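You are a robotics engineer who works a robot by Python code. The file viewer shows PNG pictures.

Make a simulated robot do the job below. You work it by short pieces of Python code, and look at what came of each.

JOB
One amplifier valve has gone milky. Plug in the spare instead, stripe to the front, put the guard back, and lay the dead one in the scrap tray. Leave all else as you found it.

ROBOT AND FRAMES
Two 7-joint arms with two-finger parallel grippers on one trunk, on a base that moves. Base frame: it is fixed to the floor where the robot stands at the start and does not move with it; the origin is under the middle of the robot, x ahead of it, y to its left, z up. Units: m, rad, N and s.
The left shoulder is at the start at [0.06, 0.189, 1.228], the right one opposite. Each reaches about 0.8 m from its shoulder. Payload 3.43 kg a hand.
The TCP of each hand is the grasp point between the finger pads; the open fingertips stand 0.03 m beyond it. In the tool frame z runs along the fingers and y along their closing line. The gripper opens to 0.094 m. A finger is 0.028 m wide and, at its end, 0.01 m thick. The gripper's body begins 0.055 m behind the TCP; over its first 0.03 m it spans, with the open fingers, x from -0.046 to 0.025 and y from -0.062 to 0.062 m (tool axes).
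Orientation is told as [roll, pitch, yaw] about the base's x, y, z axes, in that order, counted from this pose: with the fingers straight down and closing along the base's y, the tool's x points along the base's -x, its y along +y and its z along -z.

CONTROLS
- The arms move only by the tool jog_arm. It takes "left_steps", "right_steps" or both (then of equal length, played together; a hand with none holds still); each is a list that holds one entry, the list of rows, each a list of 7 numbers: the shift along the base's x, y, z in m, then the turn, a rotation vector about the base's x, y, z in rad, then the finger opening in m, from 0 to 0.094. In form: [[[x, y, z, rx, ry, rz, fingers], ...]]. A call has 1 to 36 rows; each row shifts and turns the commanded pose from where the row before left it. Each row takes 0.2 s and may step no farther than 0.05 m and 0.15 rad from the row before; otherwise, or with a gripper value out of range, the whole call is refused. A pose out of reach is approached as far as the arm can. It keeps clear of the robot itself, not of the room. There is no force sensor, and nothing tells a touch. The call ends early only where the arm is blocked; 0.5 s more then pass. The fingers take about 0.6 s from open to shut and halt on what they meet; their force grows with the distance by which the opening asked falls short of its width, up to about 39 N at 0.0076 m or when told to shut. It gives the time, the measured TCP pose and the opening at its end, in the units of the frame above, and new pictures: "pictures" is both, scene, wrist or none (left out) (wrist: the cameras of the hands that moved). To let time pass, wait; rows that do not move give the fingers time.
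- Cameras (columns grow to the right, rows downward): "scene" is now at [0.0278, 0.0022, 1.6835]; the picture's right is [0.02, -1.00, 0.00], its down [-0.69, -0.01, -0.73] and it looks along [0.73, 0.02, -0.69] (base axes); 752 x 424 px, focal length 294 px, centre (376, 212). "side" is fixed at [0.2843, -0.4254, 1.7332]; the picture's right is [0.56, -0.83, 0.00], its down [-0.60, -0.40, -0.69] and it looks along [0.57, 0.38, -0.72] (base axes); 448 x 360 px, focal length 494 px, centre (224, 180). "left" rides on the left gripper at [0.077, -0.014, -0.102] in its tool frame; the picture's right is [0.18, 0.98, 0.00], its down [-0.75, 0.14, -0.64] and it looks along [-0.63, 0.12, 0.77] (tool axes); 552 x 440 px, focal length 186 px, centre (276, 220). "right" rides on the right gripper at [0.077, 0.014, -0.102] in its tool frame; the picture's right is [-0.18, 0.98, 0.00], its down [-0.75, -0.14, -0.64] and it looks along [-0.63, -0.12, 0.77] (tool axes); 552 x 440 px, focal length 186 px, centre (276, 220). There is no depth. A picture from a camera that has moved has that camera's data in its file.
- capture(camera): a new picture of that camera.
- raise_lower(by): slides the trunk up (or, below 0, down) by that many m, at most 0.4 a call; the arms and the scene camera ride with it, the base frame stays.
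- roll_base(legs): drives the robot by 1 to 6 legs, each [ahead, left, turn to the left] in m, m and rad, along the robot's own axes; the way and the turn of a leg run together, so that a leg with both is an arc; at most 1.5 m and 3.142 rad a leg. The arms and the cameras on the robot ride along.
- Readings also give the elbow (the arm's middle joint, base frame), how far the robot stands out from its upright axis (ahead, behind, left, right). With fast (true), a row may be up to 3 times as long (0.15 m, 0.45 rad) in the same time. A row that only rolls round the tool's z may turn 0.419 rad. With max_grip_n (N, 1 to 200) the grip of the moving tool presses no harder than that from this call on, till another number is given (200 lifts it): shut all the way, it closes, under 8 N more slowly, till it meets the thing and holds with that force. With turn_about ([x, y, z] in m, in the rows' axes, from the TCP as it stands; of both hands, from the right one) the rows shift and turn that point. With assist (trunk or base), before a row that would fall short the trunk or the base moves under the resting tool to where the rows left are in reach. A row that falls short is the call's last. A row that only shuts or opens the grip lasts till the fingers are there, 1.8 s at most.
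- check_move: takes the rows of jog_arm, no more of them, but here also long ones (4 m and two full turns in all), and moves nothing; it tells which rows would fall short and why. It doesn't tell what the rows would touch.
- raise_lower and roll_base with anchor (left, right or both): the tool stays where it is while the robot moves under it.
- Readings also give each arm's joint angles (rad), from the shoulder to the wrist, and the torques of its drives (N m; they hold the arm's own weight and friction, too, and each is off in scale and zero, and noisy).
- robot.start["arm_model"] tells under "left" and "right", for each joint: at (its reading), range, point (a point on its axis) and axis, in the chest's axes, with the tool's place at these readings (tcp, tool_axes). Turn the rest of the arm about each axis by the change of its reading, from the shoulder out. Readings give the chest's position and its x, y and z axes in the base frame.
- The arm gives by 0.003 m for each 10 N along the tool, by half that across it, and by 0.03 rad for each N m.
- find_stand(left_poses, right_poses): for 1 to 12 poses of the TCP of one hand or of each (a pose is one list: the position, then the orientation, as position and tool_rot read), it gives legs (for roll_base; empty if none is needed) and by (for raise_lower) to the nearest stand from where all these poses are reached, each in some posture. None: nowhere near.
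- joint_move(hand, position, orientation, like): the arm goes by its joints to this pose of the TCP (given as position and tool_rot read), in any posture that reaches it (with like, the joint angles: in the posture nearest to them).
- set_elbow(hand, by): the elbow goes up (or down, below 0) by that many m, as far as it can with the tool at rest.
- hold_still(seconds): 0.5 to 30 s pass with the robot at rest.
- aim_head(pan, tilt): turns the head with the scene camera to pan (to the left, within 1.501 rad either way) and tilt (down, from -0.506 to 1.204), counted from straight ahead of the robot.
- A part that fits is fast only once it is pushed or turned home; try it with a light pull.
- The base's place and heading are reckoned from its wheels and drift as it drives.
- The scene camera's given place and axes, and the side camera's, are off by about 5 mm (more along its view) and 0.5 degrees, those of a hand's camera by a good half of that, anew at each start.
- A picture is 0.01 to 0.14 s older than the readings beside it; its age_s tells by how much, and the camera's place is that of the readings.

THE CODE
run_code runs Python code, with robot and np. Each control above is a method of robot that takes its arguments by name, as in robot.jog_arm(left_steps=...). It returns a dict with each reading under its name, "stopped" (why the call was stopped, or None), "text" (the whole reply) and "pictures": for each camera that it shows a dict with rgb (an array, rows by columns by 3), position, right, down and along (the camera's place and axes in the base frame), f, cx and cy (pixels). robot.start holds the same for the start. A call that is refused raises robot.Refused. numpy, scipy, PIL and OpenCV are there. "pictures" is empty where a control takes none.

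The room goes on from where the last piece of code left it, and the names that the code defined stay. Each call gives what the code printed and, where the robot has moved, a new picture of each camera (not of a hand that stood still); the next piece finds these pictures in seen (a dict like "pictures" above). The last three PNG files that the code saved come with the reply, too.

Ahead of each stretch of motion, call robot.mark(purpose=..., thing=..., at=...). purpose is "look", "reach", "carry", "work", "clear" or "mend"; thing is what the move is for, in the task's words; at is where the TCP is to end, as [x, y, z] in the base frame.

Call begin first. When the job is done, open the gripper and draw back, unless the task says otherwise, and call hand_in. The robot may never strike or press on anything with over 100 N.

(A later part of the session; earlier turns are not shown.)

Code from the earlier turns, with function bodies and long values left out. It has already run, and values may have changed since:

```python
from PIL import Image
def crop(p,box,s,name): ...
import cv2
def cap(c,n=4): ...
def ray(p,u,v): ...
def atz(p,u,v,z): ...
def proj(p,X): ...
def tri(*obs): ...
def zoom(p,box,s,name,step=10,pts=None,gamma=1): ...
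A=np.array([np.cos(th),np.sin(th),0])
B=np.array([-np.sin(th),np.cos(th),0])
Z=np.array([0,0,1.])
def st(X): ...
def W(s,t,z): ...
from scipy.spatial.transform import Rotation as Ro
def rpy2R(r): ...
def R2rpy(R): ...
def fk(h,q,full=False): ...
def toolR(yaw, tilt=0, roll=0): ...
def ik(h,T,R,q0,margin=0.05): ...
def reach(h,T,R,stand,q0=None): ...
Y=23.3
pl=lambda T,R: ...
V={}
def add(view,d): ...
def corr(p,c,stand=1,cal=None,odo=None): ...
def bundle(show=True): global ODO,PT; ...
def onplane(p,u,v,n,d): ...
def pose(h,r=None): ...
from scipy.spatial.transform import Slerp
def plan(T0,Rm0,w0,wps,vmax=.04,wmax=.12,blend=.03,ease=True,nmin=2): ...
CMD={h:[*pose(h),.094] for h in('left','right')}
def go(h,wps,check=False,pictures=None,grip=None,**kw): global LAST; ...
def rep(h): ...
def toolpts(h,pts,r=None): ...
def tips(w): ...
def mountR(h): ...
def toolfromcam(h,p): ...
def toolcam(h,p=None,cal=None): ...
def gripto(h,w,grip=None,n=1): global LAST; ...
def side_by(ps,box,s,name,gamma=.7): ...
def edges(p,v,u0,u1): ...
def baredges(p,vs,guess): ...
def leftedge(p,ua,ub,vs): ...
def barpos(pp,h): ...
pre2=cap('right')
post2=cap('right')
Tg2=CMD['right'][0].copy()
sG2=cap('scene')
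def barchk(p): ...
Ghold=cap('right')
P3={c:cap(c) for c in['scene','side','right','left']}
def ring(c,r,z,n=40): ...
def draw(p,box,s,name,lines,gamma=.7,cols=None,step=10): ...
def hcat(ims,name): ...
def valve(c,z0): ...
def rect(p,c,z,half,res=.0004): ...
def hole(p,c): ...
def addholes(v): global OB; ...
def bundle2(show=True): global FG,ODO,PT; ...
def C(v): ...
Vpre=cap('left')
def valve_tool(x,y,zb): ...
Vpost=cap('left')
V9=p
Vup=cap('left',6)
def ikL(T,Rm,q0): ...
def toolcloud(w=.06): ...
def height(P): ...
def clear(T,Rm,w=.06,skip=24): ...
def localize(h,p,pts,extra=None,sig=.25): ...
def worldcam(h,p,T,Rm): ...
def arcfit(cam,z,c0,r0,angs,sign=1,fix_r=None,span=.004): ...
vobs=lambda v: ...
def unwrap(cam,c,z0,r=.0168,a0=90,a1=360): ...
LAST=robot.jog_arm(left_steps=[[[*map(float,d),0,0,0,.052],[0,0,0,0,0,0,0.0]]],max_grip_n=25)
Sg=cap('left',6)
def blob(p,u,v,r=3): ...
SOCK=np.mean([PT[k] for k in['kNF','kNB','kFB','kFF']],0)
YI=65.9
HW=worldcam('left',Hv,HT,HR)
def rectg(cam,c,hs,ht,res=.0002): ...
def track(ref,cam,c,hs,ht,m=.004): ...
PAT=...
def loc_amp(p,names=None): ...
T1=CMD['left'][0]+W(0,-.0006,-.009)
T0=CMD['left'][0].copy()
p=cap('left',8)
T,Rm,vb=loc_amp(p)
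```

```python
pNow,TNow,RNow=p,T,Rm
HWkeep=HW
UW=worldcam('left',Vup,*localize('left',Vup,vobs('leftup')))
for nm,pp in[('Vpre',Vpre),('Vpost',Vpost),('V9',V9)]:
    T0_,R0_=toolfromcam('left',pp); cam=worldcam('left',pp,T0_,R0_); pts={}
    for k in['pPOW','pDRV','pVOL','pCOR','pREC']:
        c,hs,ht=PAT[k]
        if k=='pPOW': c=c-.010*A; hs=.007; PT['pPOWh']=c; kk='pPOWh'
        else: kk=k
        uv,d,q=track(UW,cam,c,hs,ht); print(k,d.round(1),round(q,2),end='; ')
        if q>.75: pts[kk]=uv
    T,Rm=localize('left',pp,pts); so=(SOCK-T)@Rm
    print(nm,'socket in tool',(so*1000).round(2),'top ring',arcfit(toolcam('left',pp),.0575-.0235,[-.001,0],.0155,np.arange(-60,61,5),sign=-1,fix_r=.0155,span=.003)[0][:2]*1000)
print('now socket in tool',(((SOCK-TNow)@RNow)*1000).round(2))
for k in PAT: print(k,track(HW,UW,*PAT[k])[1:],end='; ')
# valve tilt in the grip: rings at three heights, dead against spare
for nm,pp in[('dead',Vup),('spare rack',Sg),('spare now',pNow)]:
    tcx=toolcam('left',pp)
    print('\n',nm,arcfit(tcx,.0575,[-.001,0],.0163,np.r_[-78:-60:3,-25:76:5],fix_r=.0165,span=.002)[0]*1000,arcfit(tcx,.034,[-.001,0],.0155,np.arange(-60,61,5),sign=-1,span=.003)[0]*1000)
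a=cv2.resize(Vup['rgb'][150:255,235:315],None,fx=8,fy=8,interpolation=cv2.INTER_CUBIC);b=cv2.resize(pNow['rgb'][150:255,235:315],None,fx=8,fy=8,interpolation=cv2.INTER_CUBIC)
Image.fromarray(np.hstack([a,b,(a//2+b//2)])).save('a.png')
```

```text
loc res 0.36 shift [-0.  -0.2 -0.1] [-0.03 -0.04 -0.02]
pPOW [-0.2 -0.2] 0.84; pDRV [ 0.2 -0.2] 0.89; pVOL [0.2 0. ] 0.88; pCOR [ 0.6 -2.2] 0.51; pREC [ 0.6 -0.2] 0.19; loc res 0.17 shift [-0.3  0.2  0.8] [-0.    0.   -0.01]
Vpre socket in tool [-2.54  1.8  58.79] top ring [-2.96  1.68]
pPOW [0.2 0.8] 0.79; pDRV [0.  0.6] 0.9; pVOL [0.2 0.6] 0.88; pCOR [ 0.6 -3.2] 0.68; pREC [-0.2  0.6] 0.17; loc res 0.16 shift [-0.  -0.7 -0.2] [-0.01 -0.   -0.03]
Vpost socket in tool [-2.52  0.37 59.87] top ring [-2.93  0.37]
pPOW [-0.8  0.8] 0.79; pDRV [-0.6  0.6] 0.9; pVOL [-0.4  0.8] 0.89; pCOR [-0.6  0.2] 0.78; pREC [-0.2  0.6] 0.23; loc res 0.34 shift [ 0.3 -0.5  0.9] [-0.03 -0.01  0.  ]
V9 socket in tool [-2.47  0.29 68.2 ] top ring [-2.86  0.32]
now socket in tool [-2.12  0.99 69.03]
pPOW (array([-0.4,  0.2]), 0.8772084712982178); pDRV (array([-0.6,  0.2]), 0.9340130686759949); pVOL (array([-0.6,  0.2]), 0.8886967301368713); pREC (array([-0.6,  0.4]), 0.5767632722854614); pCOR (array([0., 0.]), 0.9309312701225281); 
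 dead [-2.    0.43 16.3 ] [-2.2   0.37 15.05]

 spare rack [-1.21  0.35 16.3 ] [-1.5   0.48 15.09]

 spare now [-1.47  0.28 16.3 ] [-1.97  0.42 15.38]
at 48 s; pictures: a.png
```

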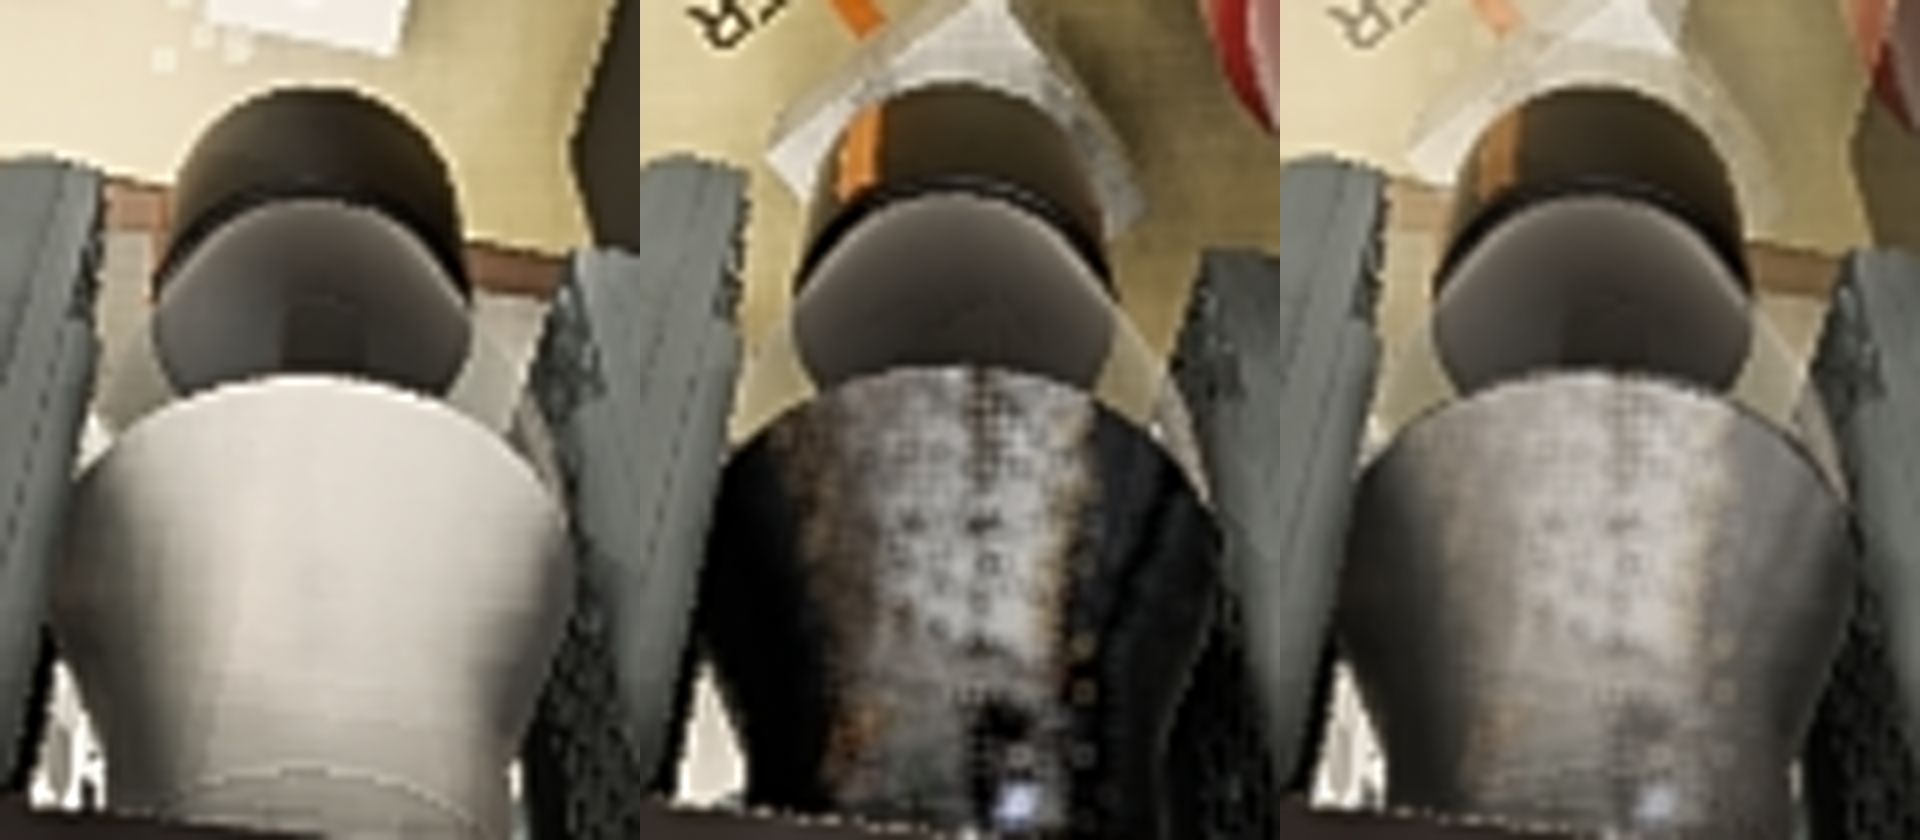

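```python
T0=CMD['left'][0].copy()
go('left',[(T0+W(.0002,.0013,0),toolR(YI),0)],vmax=.0005,ease=False)
p=cap('left',8); T,Rm,vb=loc_amp(p)
```

```text
left t 48.4 stopped None st [ 0.6422 -0.2737  0.8927] err mm [-1.3 -1.5  0.5] rot err deg [-0.52 -0.33  0.39] w 0.0432 q [-0.216, 0.934, 0.433, 1.274, 0.017, 0.492, 1.354] tq [0.92, -15.04, -8.97, -1.48, -0.53, 0.65, 0.29]
pPOW [ 0.4 -0.6] 0.9; pDRV [ 0.2 -0.6] 0.93; pVOL [ 0.2 -0.6] 0.95; pREC [ 0.  -0.4] 0.84; pCOR [ 0.6 -0.6] 0.95; loc res 0.24 shift [-0.3  0.7 -0.6] [ 0.02 -0.01  0.06]
base-socket mm [ 0.1  0.3 10.1] rpy [-0.53  0.26 66.21] ring [-2.13  0.49]
at 48 s; pictures: scene, side
```

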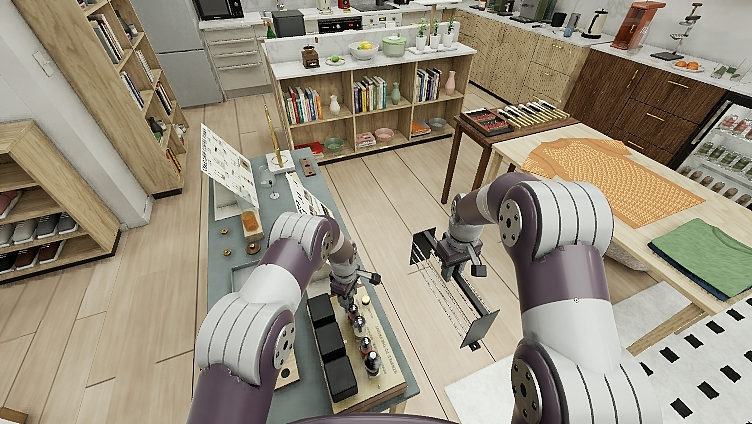

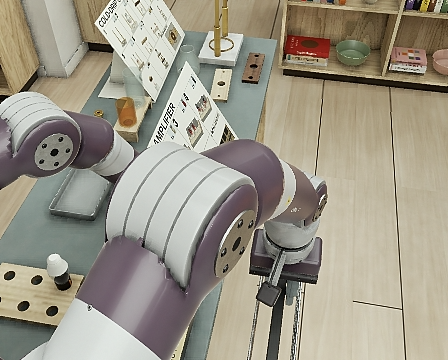

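```python
print(LAST['time'],st(CMD['left'][0]),LAST['left_width'],LAST['right_width'])
T0=CMD['left'][0].copy()
go('left',[(T0+W(-.0001,-.0005,-.002),toolR(YI),0),(T0+W(-.0002,-.0011,-.008),toolR(YI),0)],vmax=.003,blend=.001)
p=cap('left',8); T,Rm,vb=loc_amp(p)
draw(worldcam('left',p,T,Rm),(235,125,315,205),11,'a.png',[np.array([PT[k] for k in['kNF','kNB','kFB','kFF','kNF']]),ring(vb,.0165,vb[2])],gamma=1)
```

```text
48.4 [ 0.6435 -0.2722  0.8922] 0.0432 0.0204
left t 49.5 stopped None st [ 0.6424 -0.2746  0.8891] err mm [-0.9 -1.3  4.9] rot err deg [-0.08 -0.03  0.28] w 0.0432 q [-0.222, 0.956, 0.426, 1.253, 0.0, 0.503, 1.375] tq [-0.41, -12.4, -8.39, -1.38, 0.06, -0.22, 0.16]
pPOW [-0.6 -1.4] 0.9; pDRV [-0.4 -1.4] 0.93; pVOL [-0.4 -1.4] 0.94; pREC [-0.4 -1.4] 0.84; pCOR [-0.6 -2. ] 0.89; loc res 0.44 shift [0.4 1.4 0.5] [ 0.02 -0.03  0.02]
base-socket mm [0.  0.3 5.9] rpy [-0.18 -0.14 66.22] ring [-2.1   0.44]
at 50 s; pictures: scene, left, side, a.png
```

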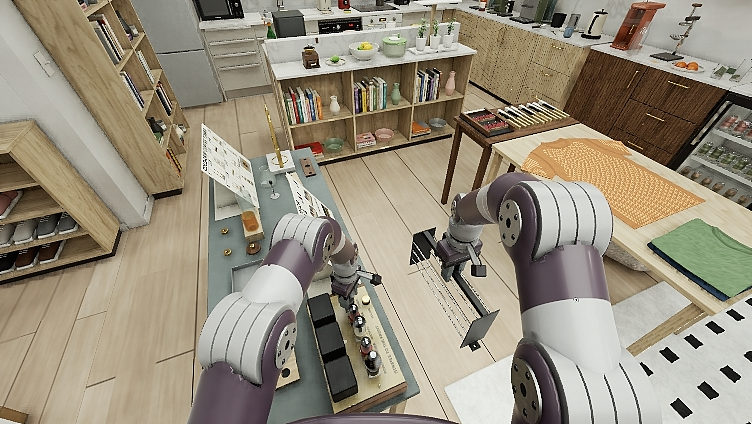

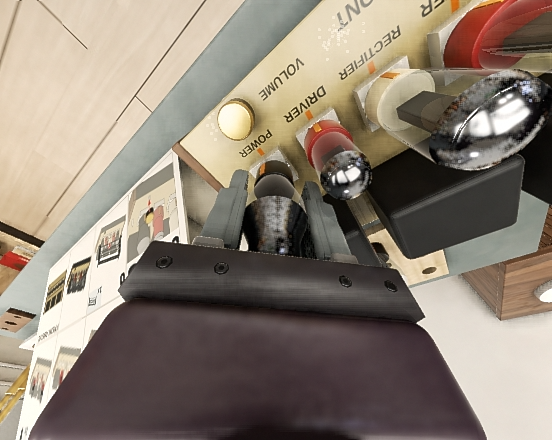

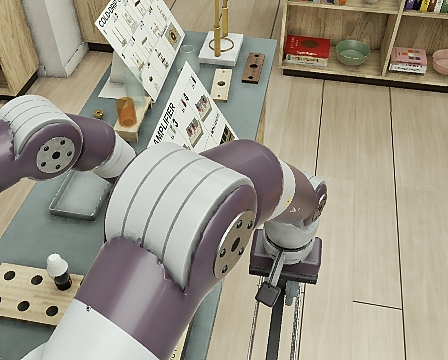

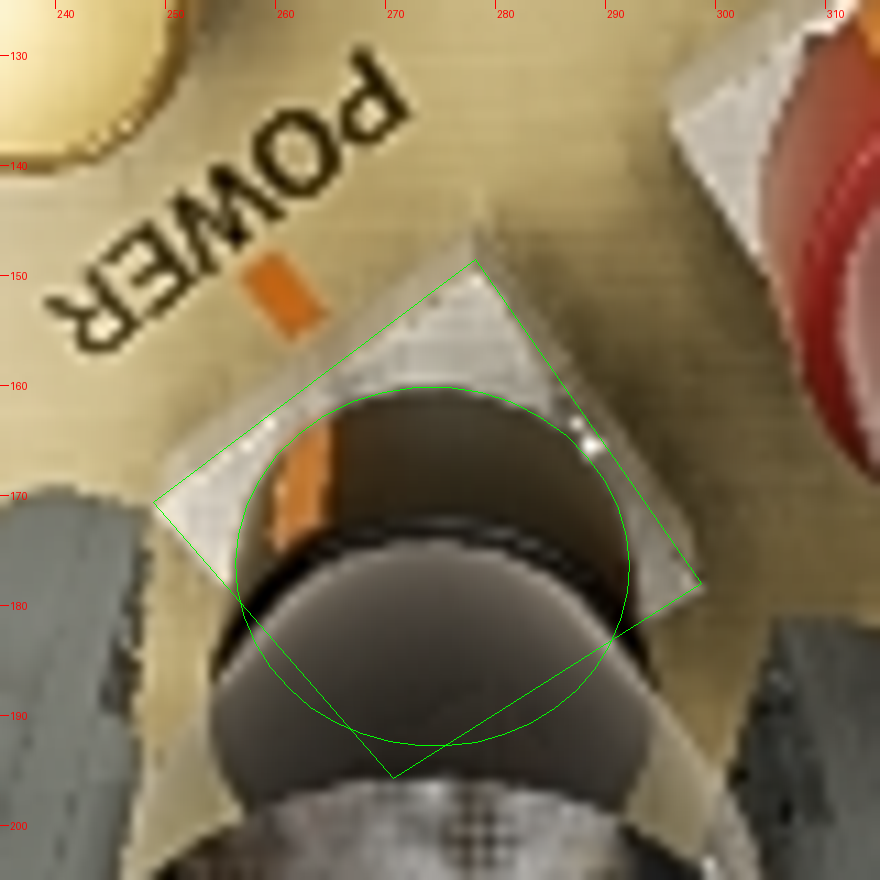

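```python
T0=CMD['left'][0].copy()
go('left',[(T0+W(0,0,-.008),toolR(YI),0)],vmax=.003)
p=cap('left',8); T,Rm,vb=loc_amp(p)
draw(worldcam('left',p,T,Rm),(235,125,315,205),11,'a.png',[np.array([PT[k] for k in['kNF','kNB','kFB','kFF','kNF']]),ring(vb,.0165,vb[2])],gamma=1)
side_by([P3['right'],cap('right',8)],(380,158,425,195),15,'b.png',.7)
```

```text
left t 50.8 stopped None st [ 0.6429 -0.2751  0.8828] err mm [-0.4 -1.8  6.6] rot err deg [0.02 0.18 0.28] w 0.0432 q [-0.218, 0.981, 0.421, 1.234, 0.005, 0.506, 1.368] tq [0.31, -9.04, -6.67, -1.46, -0.29, -0.93, 0.22]
pPOW [-1.8 -0.2] 0.9; pDRV [-1.4 -0.2] 0.92; pVOL [-1.4  0. ] 0.95; pREC [-1.  -0.2] 0.82; pCOR [-1.6 -1. ] 0.8; loc res 0.46 shift [1.3 0.1 1.3] [-0.   -0.04  0.06]
base-socket mm [0.3 0.5 0.4] rpy [-3.00e-02  8.00e-02  6.63e+01] ring [-2.01  0.51]
at 51 s; pictures: scene, left, side, a.png, b.png
```

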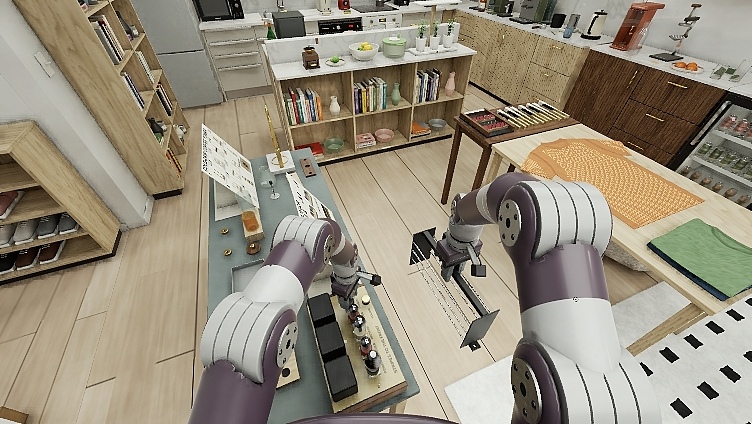

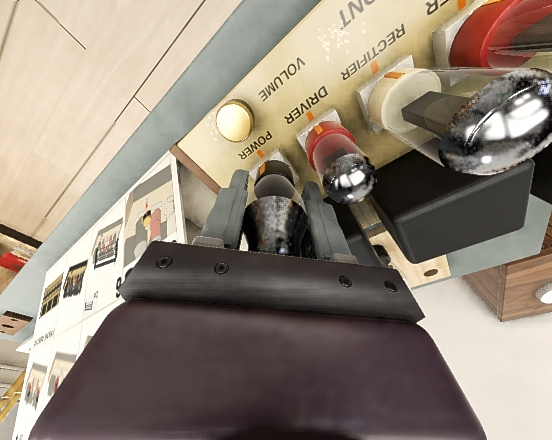

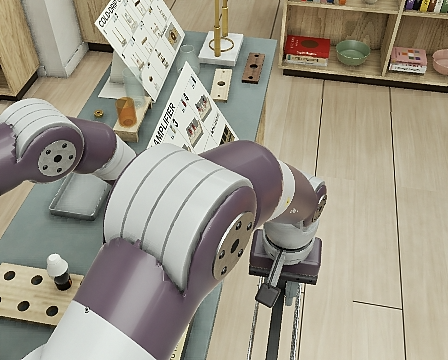

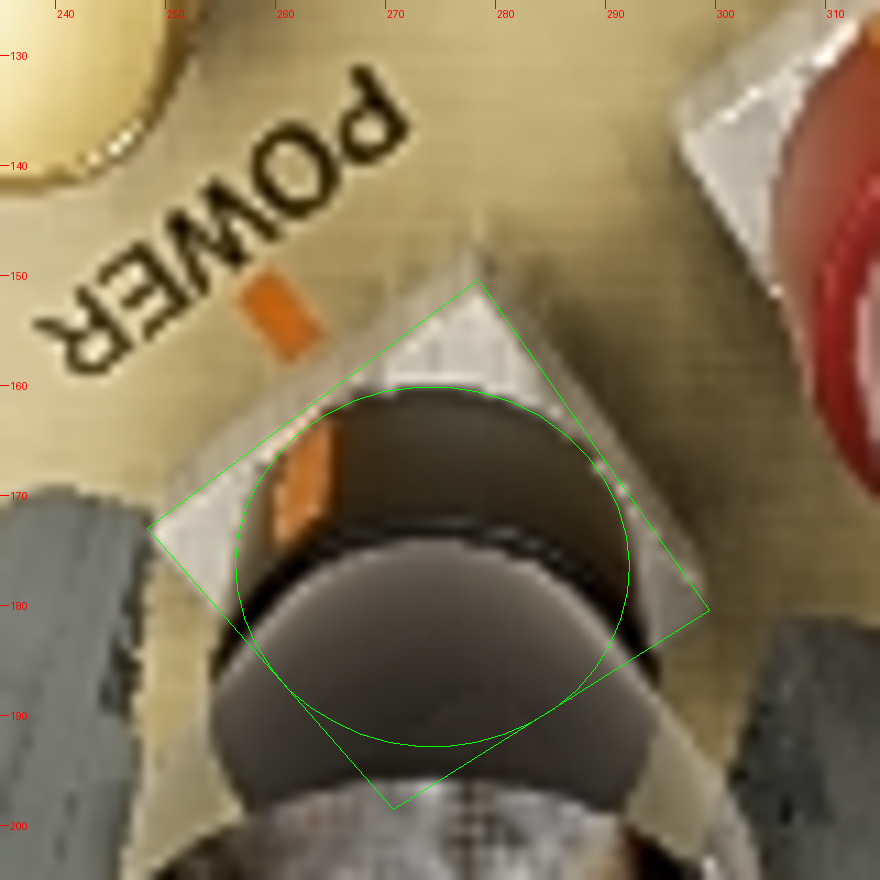

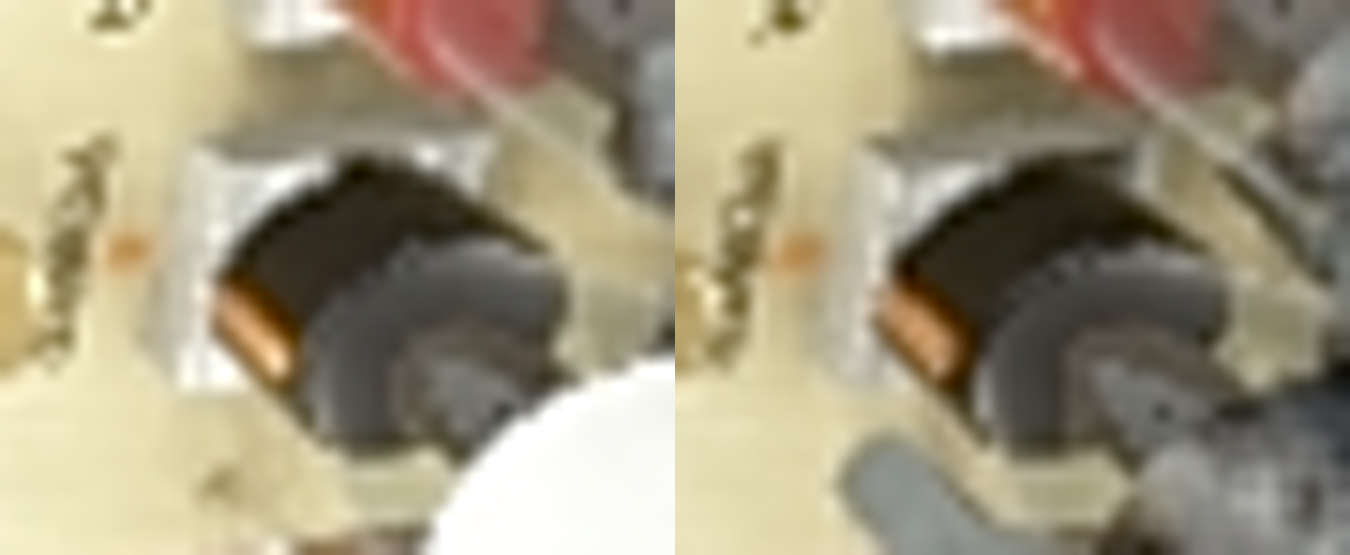

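```python
T0=CMD['left'][0].copy()
go('left',[(T0+W(0,0,-.003),toolR(YI),0)],vmax=.003,ease=False)
p1=cap('left',8); T,Rm,vb=loc_amp(p1)
go('left',[(T0+W(0,-.0005,.0062),toolR(YI),0)],vmax=.004)
p2=cap('left',8); T,Rm,vb=loc_amp(p2)
side_by([p,p1,p2],(240,135,310,205),7,'a.png',1)
```

```text
left t 51.3 stopped None st [ 0.6429 -0.2751  0.8828] err mm [-0.4 -1.8  9.6] rot err deg [0.08 0.03 0.28] w 0.0432 q [-0.22, 0.981, 0.421, 1.234, 0.0, 0.506, 1.372] tq [0.14, -6.81, -5.33, -1.13, -0.24, -1.22, 0.21]
pPOW [-1.8 -0.2] 0.9; pDRV [-1.2 -0.2] 0.92; pVOL [-1.4  0. ] 0.94; pREC [-0.8 -0.2] 0.82; pCOR [-1.6 -1. ] 0.81; loc res 0.44 shift [1.2 0.1 1.6] [-0.01 -0.03  0.07]
base-socket mm [0.4 0.5 0.6] rpy [-6.000e-02 -3.000e-02  6.632e+01] ring [-1.96  0.56]
left t 52.3 stopped None st [ 0.6431 -0.2751  0.8828] err mm [-0.2 -1.3  0.4] rot err deg [0.02 0.18 0.28] w 0.0432 q [-0.22, 0.972, 0.424, 1.243, 0.002, 0.503, 1.372] tq [-0.3, -15.78, -10.39, -3.04, -0.06, -0.51, 0.15]
pPOW [-1.6 -0.4] 0.89; pDRV [-1.2 -0.2] 0.92; pVOL [-1.2  0. ] 0.94; pREC [-0.8 -0.4] 0.82; pCOR [-1.6 -1. ] 0.82; loc res 0.49 shift [1.2 0.1 1.4] [-0.   -0.03  0.02]
base-socket mm [0.5 0.5 0.5] rpy [5.000e-02 4.000e-02 6.625e+01] ring [-1.89  0.6 ]
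at 52 s; pictures: scene, side, a.png
```

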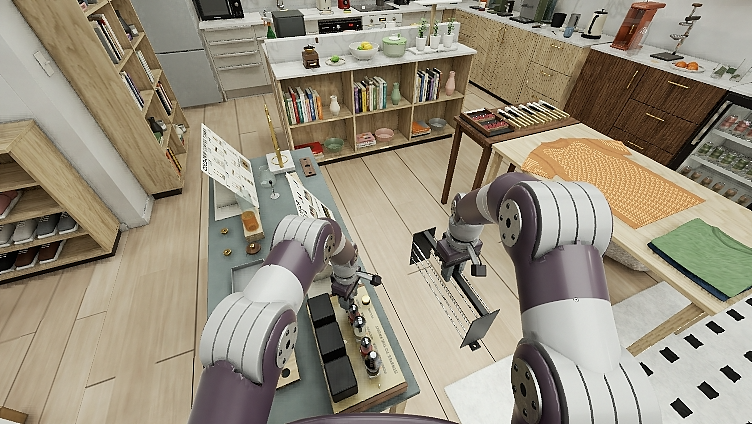

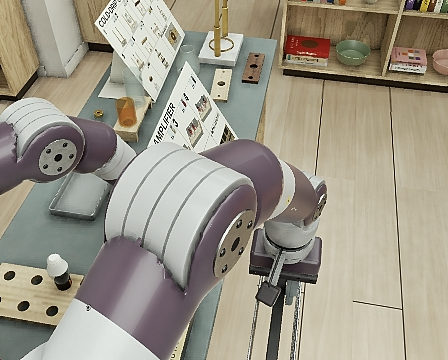

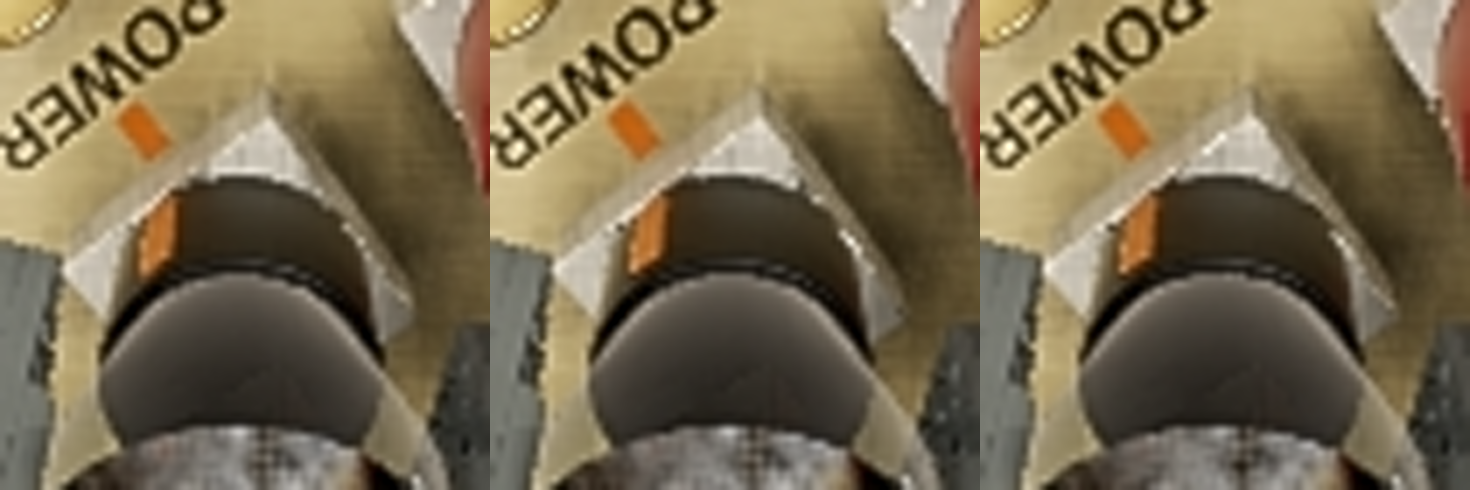

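```python
DV=W(.6047,-.0433,.7753); BULB=np.array([-.003,0,.014])
def route(al,be,phi=50,sL=.872,tL=.024):
    Rg=toolR(Y+al,phi); Tg_=DV+.06*Z-Rg@BULB
    Rl=toolR(Y+be,90-phi-4,180); Tl_=W(sL,tL,.7635+.0218)-Rl@BULB
    return Rg,Tg_,Rl,Tl_
Tnow=CMD['left'][0].copy()
def longrows(T0,Rm0,wps):
    rows=[];Tp,Rp=T0,Rm0
    for T,Rm,w in wps: rows.append([*map(float,T-Tp),*map(float,Ro.from_matrix(Rm@Rp.T).as_rotvec()),float(w)]);Tp,Rp=T,Rm
    return rows
for al,be in[(-60,-10),(-75,-10),(-90,-10),(-75,-20),(-75,0)]:
    Rg,Tg_,Rl,Tl_=route(al,be)
    wps=[(Tnow+.10*Z,toolR(YI),.058),(W(.60,-.08,1.0),toolR(Y,10),.064),(Tg_-.085*Rg[:,2]+.01*Z,Rg,.064),(Tg_,Rg,.064),(Tg_+.07*Z,Rg,.064),(Tl_+W(-.02,0,.09),Rl,.064),(Tl_,Rl,.064),(Tl_-.1*Rl[:,2]+.04*Z,Rl,.064)]
    print(al,be,round(np.degrees(Ro.from_matrix(Rl@Rg.T).magnitude())),robot.check_move(left_steps=[longrows(Tnow,toolR(YI),wps)])['text'])
    q=np.array(LAST['left_joint angles']); Tp,Rp=Tnow,toolR(YI); out=[]
    for T,Rm,w in wps:
        sl=Slerp([0,1],Ro.from_matrix([Rp,Rm])); cl=[]
        for u in np.linspace(.2,1,5):
            Ti,Ri=Tp+u*(T-Tp),sl(u).as_matrix(); q,e=ikL(Ti,Ri,q); cl.append(clear(Ti,Ri))
        out.append((q.round(1).tolist(),round(e,3),round(min(cl),3))); Tp,Rp=T,Rm
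    if al==-75 and be==-10: print(*out,sep='\n')
```

```text
-60 -10 144 every row is in reach
-75 -10 134 every row is in reach
([-0.2, 0.7, 0.4, 1.4, 0.0, 0.6, 1.4], np.float64(0.0), np.float64(-0.073))
([0.2, 0.3, 0.6, 2.0, -0.4, 0.1, 0.6], np.float64(0.0), np.float64(0.08))
([1.0, 0.9, 0.5, 1.6, -2.0, -0.9, 0.0], np.float64(0.0), np.float64(0.123))
([0.8, 1.1, 0.6, 1.5, -1.7, -0.9, -0.1], np.float64(0.0), np.float64(0.043))
([0.8, 0.9, 0.6, 1.7, -1.7, -0.9, -0.0], np.float64(0.0), np.float64(0.057))
([0.5, 0.9, 1.0, 0.5, -2.0, -0.2, -1.4], np.float64(0.0), np.float64(0.133))
([0.5, 1.4, 0.7, 0.4, -2.0, -0.2, -1.4], np.float64(0.0), np.float64(0.032))
([0.6, 0.6, 1.3, 0.5, -1.9, -0.2, -1.5], np.float64(0.0), np.float64(0.079))
-90 -10 124 every row is in reach
-75 -20 141 every row is in reach
-75 0 127 every row is in reach
at 52 s; pictures: scene, side
```

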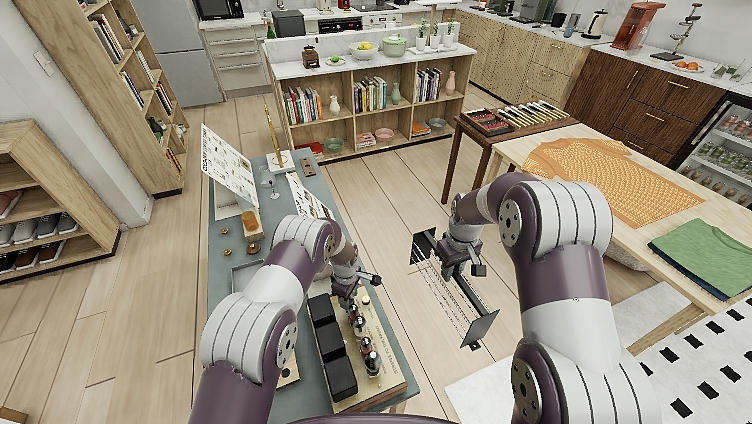

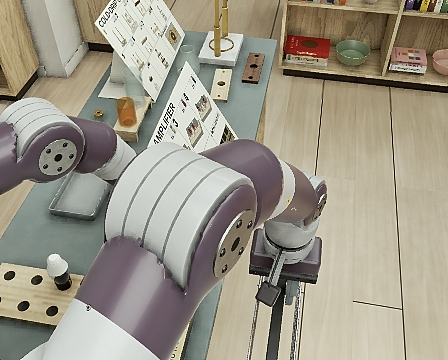

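```python
Rg,Tgd,Rl,Tld=route(-85,-5)
Tpre=Tgd-.08*Rg[:,2]+.004*Z
sl=Slerp([0,1],Ro.from_matrix([toolR(YI),Rg]))
wps=[(Tnow+.098*Z,toolR(YI),.058),(W(.622,-.16,.99),sl(.3).as_matrix(),.06),(W(.603,.0,.96),sl(.8).as_matrix(),.064),(Tpre,Rg,.064)]
rows=plan(Tnow,toolR(YI),.058,wps,vmax=.04,wmax=.135,blend=.02)
rest=longrows(Tpre,Rg,[(Tgd,Rg,.06),(Tgd+.07*Z,Rg,.06),(Tld+W(-.02,0,.09),Rl,.06),(Tld,Rl,.06),(Tld-.1*Rl[:,2]+.04*Z,Rl,.06)])
c=robot.check_move(left_steps=[rows+rest])['text']; print(len(rows),c)
Tp,Rp=Tnow,toolR(YI); cl=[]
for r_ in rows:
    Tp=Tp+r_[:3]; Rp=Ro.from_rotvec(r_[3:6]).as_matrix()@Rp; Pc=toolcloud(.064)@Rp.T+Tp
    cl.append((round(float(Pc[:,2].min()),3),round(float((Pc@A).max()),3),round(float((Pc@B).min()),3)))
print(cl, max(np.linalg.norm(r_[3:6]) for r_ in rows), max(np.linalg.norm(r_[:3]) for r_ in rows))
if c.startswith('every row is in reach') and len(rows)<=31:
    robot.mark(purpose="clear",thing="spare valve",at=list(map(float,Tpre)))
    gripto('left',.058)
    go('left',wps,vmax=.04,wmax=.135,blend=.02)
    Rdone=cap('right',8); Ldone=cap('left',6)
    side_by([P3['right'],Rdone],(375,140,460,220),8,'a.png',.7)
```

```text
22 left hand would fall short: row 25, 26, 27 (row 25: joint 4, 7 at its end (1 is at the shoulder); short by 0.088 m and 0.768 rad; another posture of the arm reaches the last pose; with assist the robot looks for a place from which the rows are in reach)
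[(0.871, 0.725, -0.372), (0.91, 0.725, -0.372), (0.943, 0.723, -0.368), (0.95, 0.715, -0.344), (0.949, 0.704, -0.311), (0.948, 0.692, -0.281), (0.948, 0.68, -0.257), (0.948, 0.666, -0.233), (0.946, 0.653, -0.208), (0.942, 0.654, -0.186), (0.938, 0.659, -0.168), (0.934, 0.663, -0.151), (0.931, 0.666, -0.134), (0.928, 0.669, -0.116), (0.926, 0.671, -0.097), (0.924, 0.672, -0.078), (0.922, 0.672, -0.058), (0.913, 0.672, -0.043), (0.898, 0.671, -0.031), (0.883, 0.67, -0.019), (0.873, 0.668, -0.01), (0.867, 0.667, -0.005)] 0.1289052567556066 0.0381941501498092
at 52 s; pictures: scene, side
```

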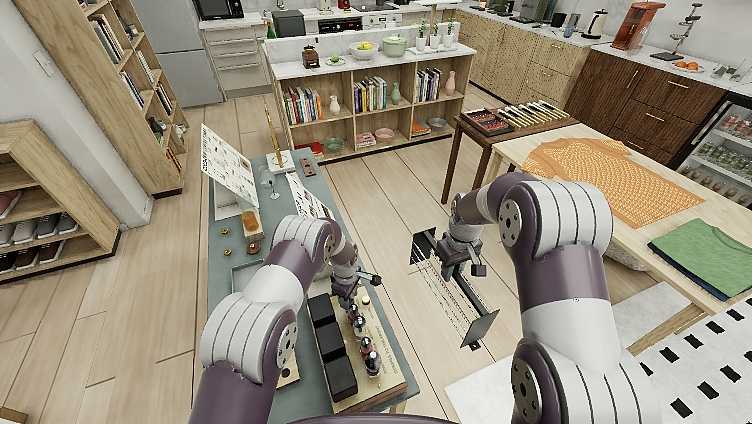

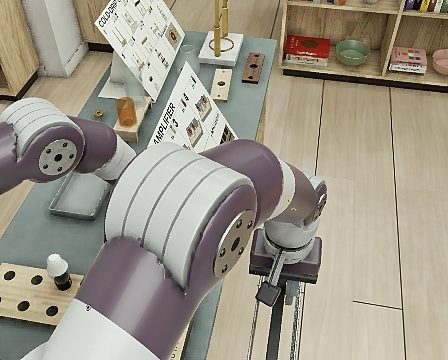

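```python
def trace(T0,Rm0,rows,q):
    Tp,Rp=T0,Rm0; out=[]
    for r_ in rows:
        Tp=Tp+r_[:3]; Rp=Ro.from_rotvec(r_[3:6]).as_matrix()@Rp; q,e=ikL(Tp,Rp,q); out.append(np.r_[q,e,clear(Tp,Rp,.064,0)])
    return np.array(out)
opts={}
for al,be in[(-75,-10),(-65,-10)]:
    Rg,Tgd,Rl,Tld=route(al,be); Tpre=Tgd-.08*Rg[:,2]+.004*Z
    for nm,mid in[('a',toolR(Y,12)),('b',toolR(Y-5,25))]:
        wps=[(Tnow+.098*Z,toolR(YI),.058),(W(.607,-.07,.99),mid,.06),(W(.59,.02,.95),toolR(Y+al+15,45),.064),(Tpre,Rg,.064)]
        rows=plan(Tnow,toolR(YI),.058,wps,vmax=.042,wmax=.14,blend=.02)
        rest=longrows(Tpre,Rg,[(Tgd,Rg,.06),(Tgd+.07*Z,Rg,.06),(Tld+W(-.02,0,.09),Rl,.06),(Tld,Rl,.06),(Tld-.1*Rl[:,2]+.04*Z,Rl,.06)])
        print(al,nm,len(rows),robot.check_move(left_steps=[rows+rest])['text'])
        tr=trace(Tnow,toolR(YI),rows,np.array(LAST['left_joint angles'])); print(' j5',tr[:,4].round(1).tolist(),'\n j6',tr[:,5].round(1).tolist(),'\n j7',tr[:,6].round(1).tolist(),'\n clr',tr[:,8].round(2).tolist())
        opts[al,nm]=(wps,Rg,Tgd,Rl,Tld,Tpre)
```

```text
-75 a 20 every row is in reach
 j5 [0.0, 0.0, -0.0, -0.1, -0.1, -0.2, -0.3, -0.5, -0.6, -0.7, -0.8, -0.9, -1.0, -1.2, -1.3, -1.5, -1.7, -1.8, -1.9, -2.0] 
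 j6 [0.5, 0.6, 0.6, 0.5, 0.4, 0.3, 0.2, 0.1, 0.0, -0.1, -0.2, -0.4, -0.5, -0.6, -0.6, -0.7, -0.8, -0.8, -0.9, -0.9] 
 j7 [1.4, 1.4, 1.3, 1.2, 1.1, 1.0, 0.9, 0.8, 0.7, 0.6, 0.5, 0.4, 0.3, 0.2, 0.2, 0.1, 0.1, 0.1, 0.1, 0.1] 
 clr [-0.09, -0.05, -0.01, -0.01, -0.01, 0.06, 0.07, 0.15, 0.16, 0.17, 0.17, 0.16, 0.16, 0.15, 0.15, 0.15, 0.14, 0.12, 0.1, 0.09]
-75 b 20 left hand would fall short: row 11, 12, 13, 14, 15, 16, 17, 18, 19, 20, 21, 22, 23 (row 11: joint 2, 5 at its end (1 is at the shoulder); short by 0.014 m and 0.14 rad; another posture of the arm reaches the last pose; with assist the robot looks for a place from which the rows are in reach)
 j5 [0.0, 0.0, -0.0, -0.1, -0.3, -0.5, -0.7, -1.0, -1.3, -2.7, -2.7, -2.7, -2.7, -1.4, -1.5, -1.7, -1.9, -2.0, -2.1, -2.1] 
 j6 [0.5, 0.6, 0.6, 0.5, 0.4, 0.3, 0.2, 0.2, 0.1, 0.1, 0.1, 0.1, 0.0, -0.5, -0.6, -0.7, -0.8, -0.9, -1.0, -1.0] 
 j7 [1.4, 1.4, 1.4, 1.3, 1.3, 1.3, 1.4, 1.4, 1.6, 2.8, 2.7, 2.5, 2.4, 0.5, 0.5, 0.4, 0.4, 0.3, 0.3, 0.3] 
 clr [-0.09, -0.05, -0.01, -0.01, -0.01, -0.01, 0.07, 0.07, 0.14, 0.17, 0.17, 0.17, 0.16, 0.16, 0.15, 0.15, 0.14, 0.12, 0.1, 0.09]
-65 a 19 every row is in reach
 j5 [0.0, 0.0, -0.0, -0.1, -0.1, -0.2, -0.3, -0.5, -0.6, -0.7, -0.7, -0.9, -1.0, -1.1, -1.3, -1.5, -1.6, -1.7, -1.8] 
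 j6 [0.5, 0.6, 0.6, 0.5, 0.4, 0.3, 0.2, 0.1, 0.0, -0.1, -0.2, -0.4, -0.5, -0.6, -0.7, -0.8, -0.8, -0.9, -0.9] 
 j7 [1.4, 1.4, 1.3, 1.2, 1.1, 1.0, 0.9, 0.8, 0.7, 0.6, 0.5, 0.4, 0.3, 0.2, 0.1, 0.1, 0.0, 0.0, 0.0] 
 clr [-0.09, -0.05, -0.01, -0.01, -0.01, 0.06, 0.07, 0.15, 0.18, 0.17, 0.17, 0.16, 0.15, 0.15, 0.15, 0.14, 0.12, 0.1, 0.09]
-65 b 19 left hand would fall short: row 11, 12, 13, 14, 15, 16, 17, 18, 19, 20, 21, 22 (row 11: joint 2, 5 at its end (1 is at the shoulder); short by 0.015 m and 0.122 rad; another posture of the arm reaches the last pose; with assist the robot looks for a place from which the rows are in reach)
 j5 [0.0, 0.0, -0.0, -0.1, -0.3, -0.5, -0.7, -0.9, -1.2, -2.7, -2.7, -2.7, -2.7, -1.3, -1.5, -1.6, -1.8, -1.9, -1.9] 
 j6 [0.5, 0.6, 0.6, 0.5, 0.4, 0.3, 0.2, 0.2, 0.1, 0.1, 0.1, 0.1, 0.1, -0.6, -0.7, -0.8, -0.8, -0.9, -0.9] 
 j7 [1.4, 1.4, 1.4, 1.3, 1.3, 1.3, 1.4, 1.4, 1.5, 2.8, 2.7, 2.6, 2.4, 0.4, 0.3, 0.3, 0.2, 0.2, 0.2] 
 clr [-0.09, -0.05, -0.01, -0.01, -0.01, -0.01, 0.06, 0.07, 0.07, 0.17, 0.17, 0.17, 0.16, 0.15, 0.15, 0.14, 0.12, 0.1, 0.09]
at 52 s; pictures: scene, side
```

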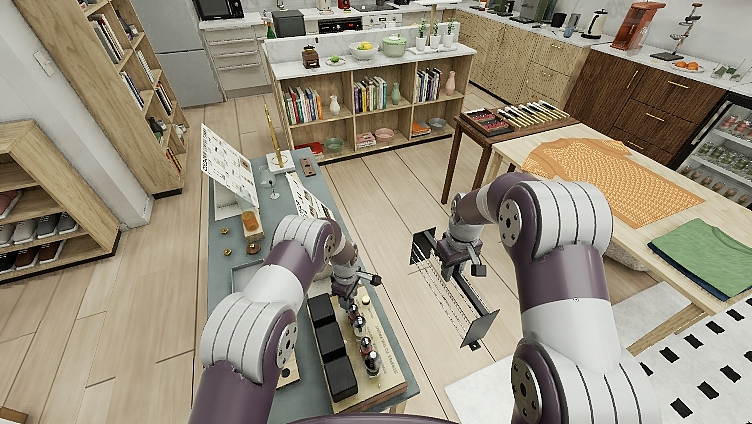

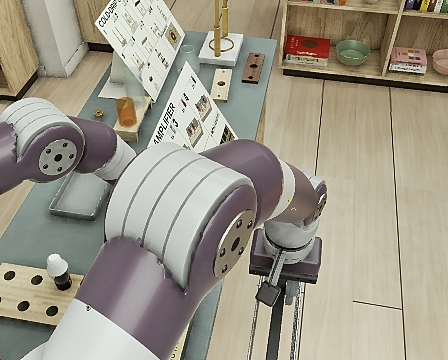

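```python
wps,Rg,Tgd,Rl,Tld,Tpre=opts[-75,'a']
robot.mark(purpose="clear",thing="spare valve",at=list(map(float,Tpre)))
gripto('left',.058)
go('left',wps,vmax=.042,wmax=.14,blend=.02)
Rdone=cap('right',8); Ldone=cap('left',6)
side_by([P3['right'],Rdone],(375,140,460,220),8,'a.png',.7)
```

```text
left t 53.7 stopped None st [ 0.6422 -0.2743  0.8835] err mm [-1.1 -0.5  1.1] rot err deg [-0.06  0.28 -0.12] w 0.0581 q [-0.22, 0.974, 0.426, 1.241, 0.0, 0.503, 1.365] tq [0.34, -15.48, -9.95, -2.32, -0.11, 0.03, 0.2]
left t 58.7 stopped None st [0.5841 0.0282 0.8978] err mm [-1.5  0.1  0.4] rot err deg [-0.06 -0.05  0.13] w 0.0641 q [1.016, 0.798, 0.803, 1.459, -1.979, -0.902, 0.096] tq [-0.27, -12.59, -7.6, -0.06, -0.04, -0.87, 0.18]
at 59 s; pictures: scene, left, side, a.png
```

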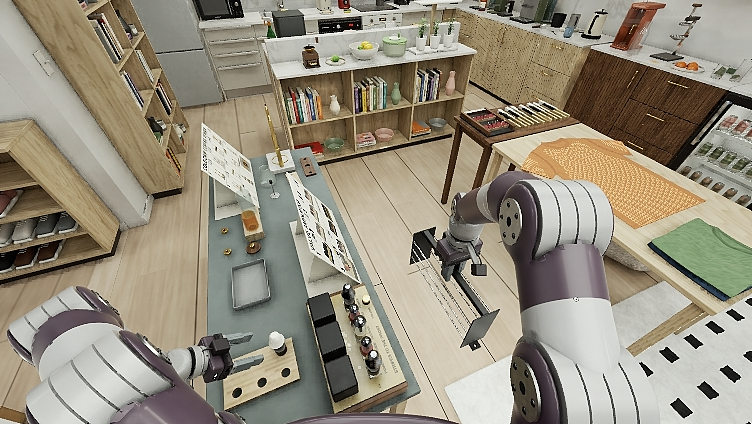

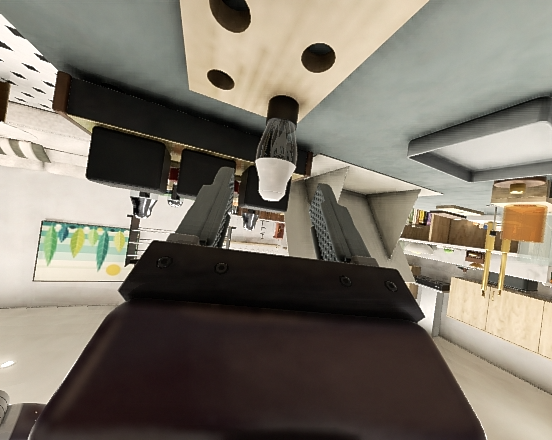

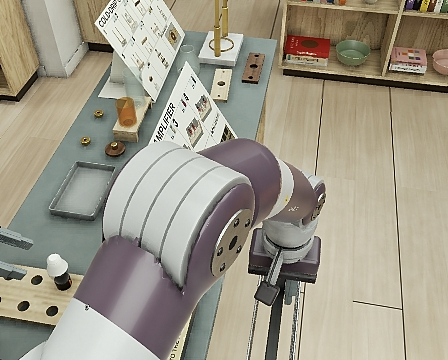

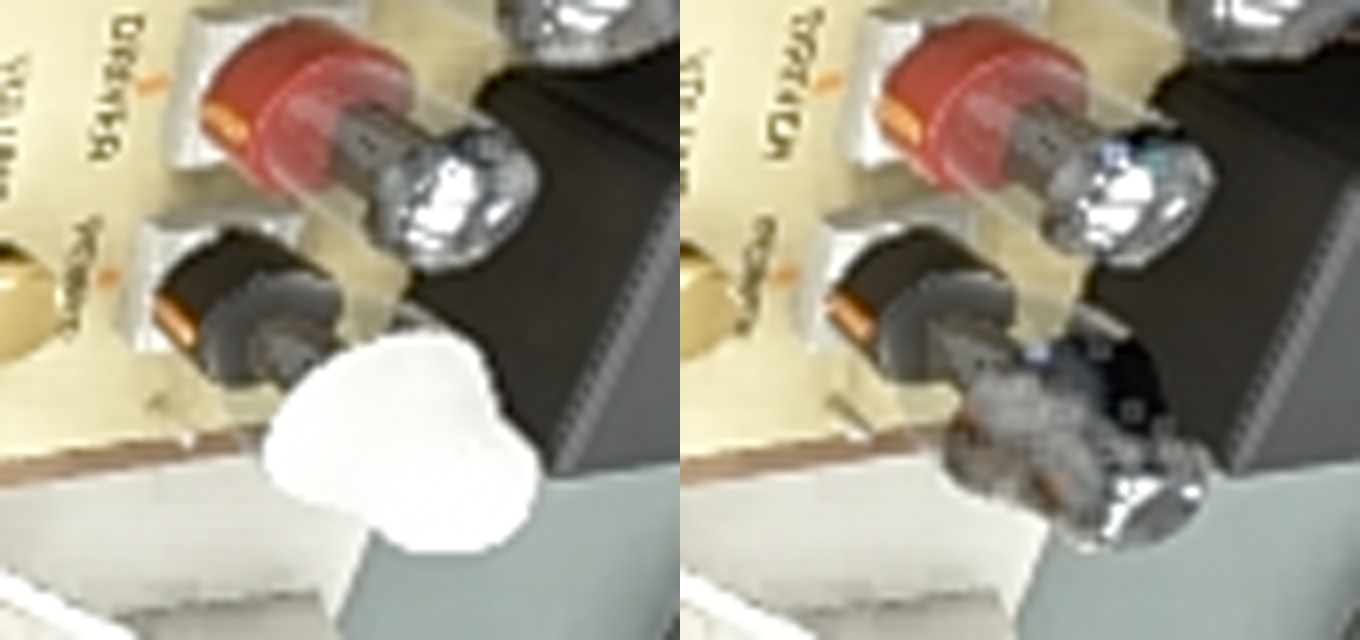

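```python
barchk(Ghold); barchk(Rdone)
robot.mark(purpose="carry",thing="guard",at=list(map(float,Tg2)))
go('right',[(Tg2+.125*Z,toolR(Y),0),(Tg2+.03*Z,toolR(Y),0)],vmax=.025,blend=.015)
def loc_r(p,name):
    V[name]=(p,'right',1); import io,contextlib
    with contextlib.redirect_stdout(io.StringIO()): addholes(name)
    T,Rm=localize('right',p,vobs(name)); print(name,len(vobs(name)),st(T),np.degrees(R2rpy(Rm)).round(2)); return T,Rm
pg=cap('right',8); sg=cap('scene',8)
ref_pre=loc_r(pre2,'right_pre2'); ref_post=loc_r(post2,'right_post2'); loc_r(Ghold,'right_hold'); now=loc_r(pg,'right_ret1'); barchk(pg)
side_by([Ghold,pg],(170,0,400,230),3,'a.png',.8)
side_by([sG2,sg],(355,360,405,405),12,'b.png')
```

```text
10 210 [251, 213, 73, 54, 93, 116, 114, 112, 109] [39, 26, 33, 123, 250, 255, 255, 120, 101, 114, 104]
80 228 [168, 238, 214, 73, 49, 95, 98, 94, 93] [43, 35, 23, 36, 98, 92, 80, 75, 71, 70, 76]
150 246 [185, 112, 242, 226, 79, 54, 73, 68, 65] [61, 54, 40, 32, 52, 137, 56, 52, 81, 80, 72]
10 210 [244, 96, 57, 97, 129, 135, 134, 133, 132] [25, 25, 97, 207, 249, 246, 245, 244, 243, 242, 241]
80 228 [252, 255, 141, 53, 91, 115, 113, 111, 111] [43, 37, 22, 87, 205, 247, 241, 236, 233, 232, 232]
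150 246 [219, 141, 242, 180, 61, 80, 86, 82, 80] [74, 57, 44, 20, 77, 204, 242, 232, 230, 232, 232]
right t 63.0 stopped None st [ 0.5387 -0.2731  0.9837] err mm [-2.1  0.5  0.7] rot err deg [-0.05  0.11  0.25] w 0.0204 q [-0.599, 0.583, 0.518, 1.475, 0.002, 0.564, 0.19] tq [0.04, -22.79, -14.62, -5.88, 0.0, 0.17, 0.01]
loc res 0.07 shift [ 0.3 -0.3 -0.4] [-0.03 -0.01 -0.03]
right_pre2 4 [ 0.538  -0.2734  0.9539] [-0.28  0.07 23.47]
loc res 0.14 shift [ 0.2 -0.   0.9] [ 0.06  0.03 -0.02]
right_post2 4 [ 0.5384 -0.2733  0.9523] [ 0.18 -0.08 23.39]
loc res 0.11 shift [-0.1  0.3  0.7] [ 0.06  0.04 -0.01]
right_hold 4 [ 0.5385 -0.273   0.9934] [6.000e-02 1.000e-02 2.351e+01]
loc res 0.16 shift [-0.3 -0.2 -0. ] [-0.02  0.02 -0.03]
right_ret1 3 [ 0.5378 -0.2732  0.9815] [ 0.08 -0.05 23.5 ]
10 210 [221, 75, 56, 97, 120, 118, 115, 113, 111] [27, 18, 94, 237, 255, 255, 116, 128, 148, 139, 126]
80 228 [210, 238, 103, 43, 87, 102, 98, 97, 93] [39, 35, 31, 82, 104, 87, 80, 78, 78, 77, 73]
150 246 [169, 129, 250, 193, 64, 73, 74, 70, 69] [68, 48, 40, 27, 56, 100, 72, 71, 82, 116, 131]
at 63 s; pictures: scene, right, side, a.png, b.png
```

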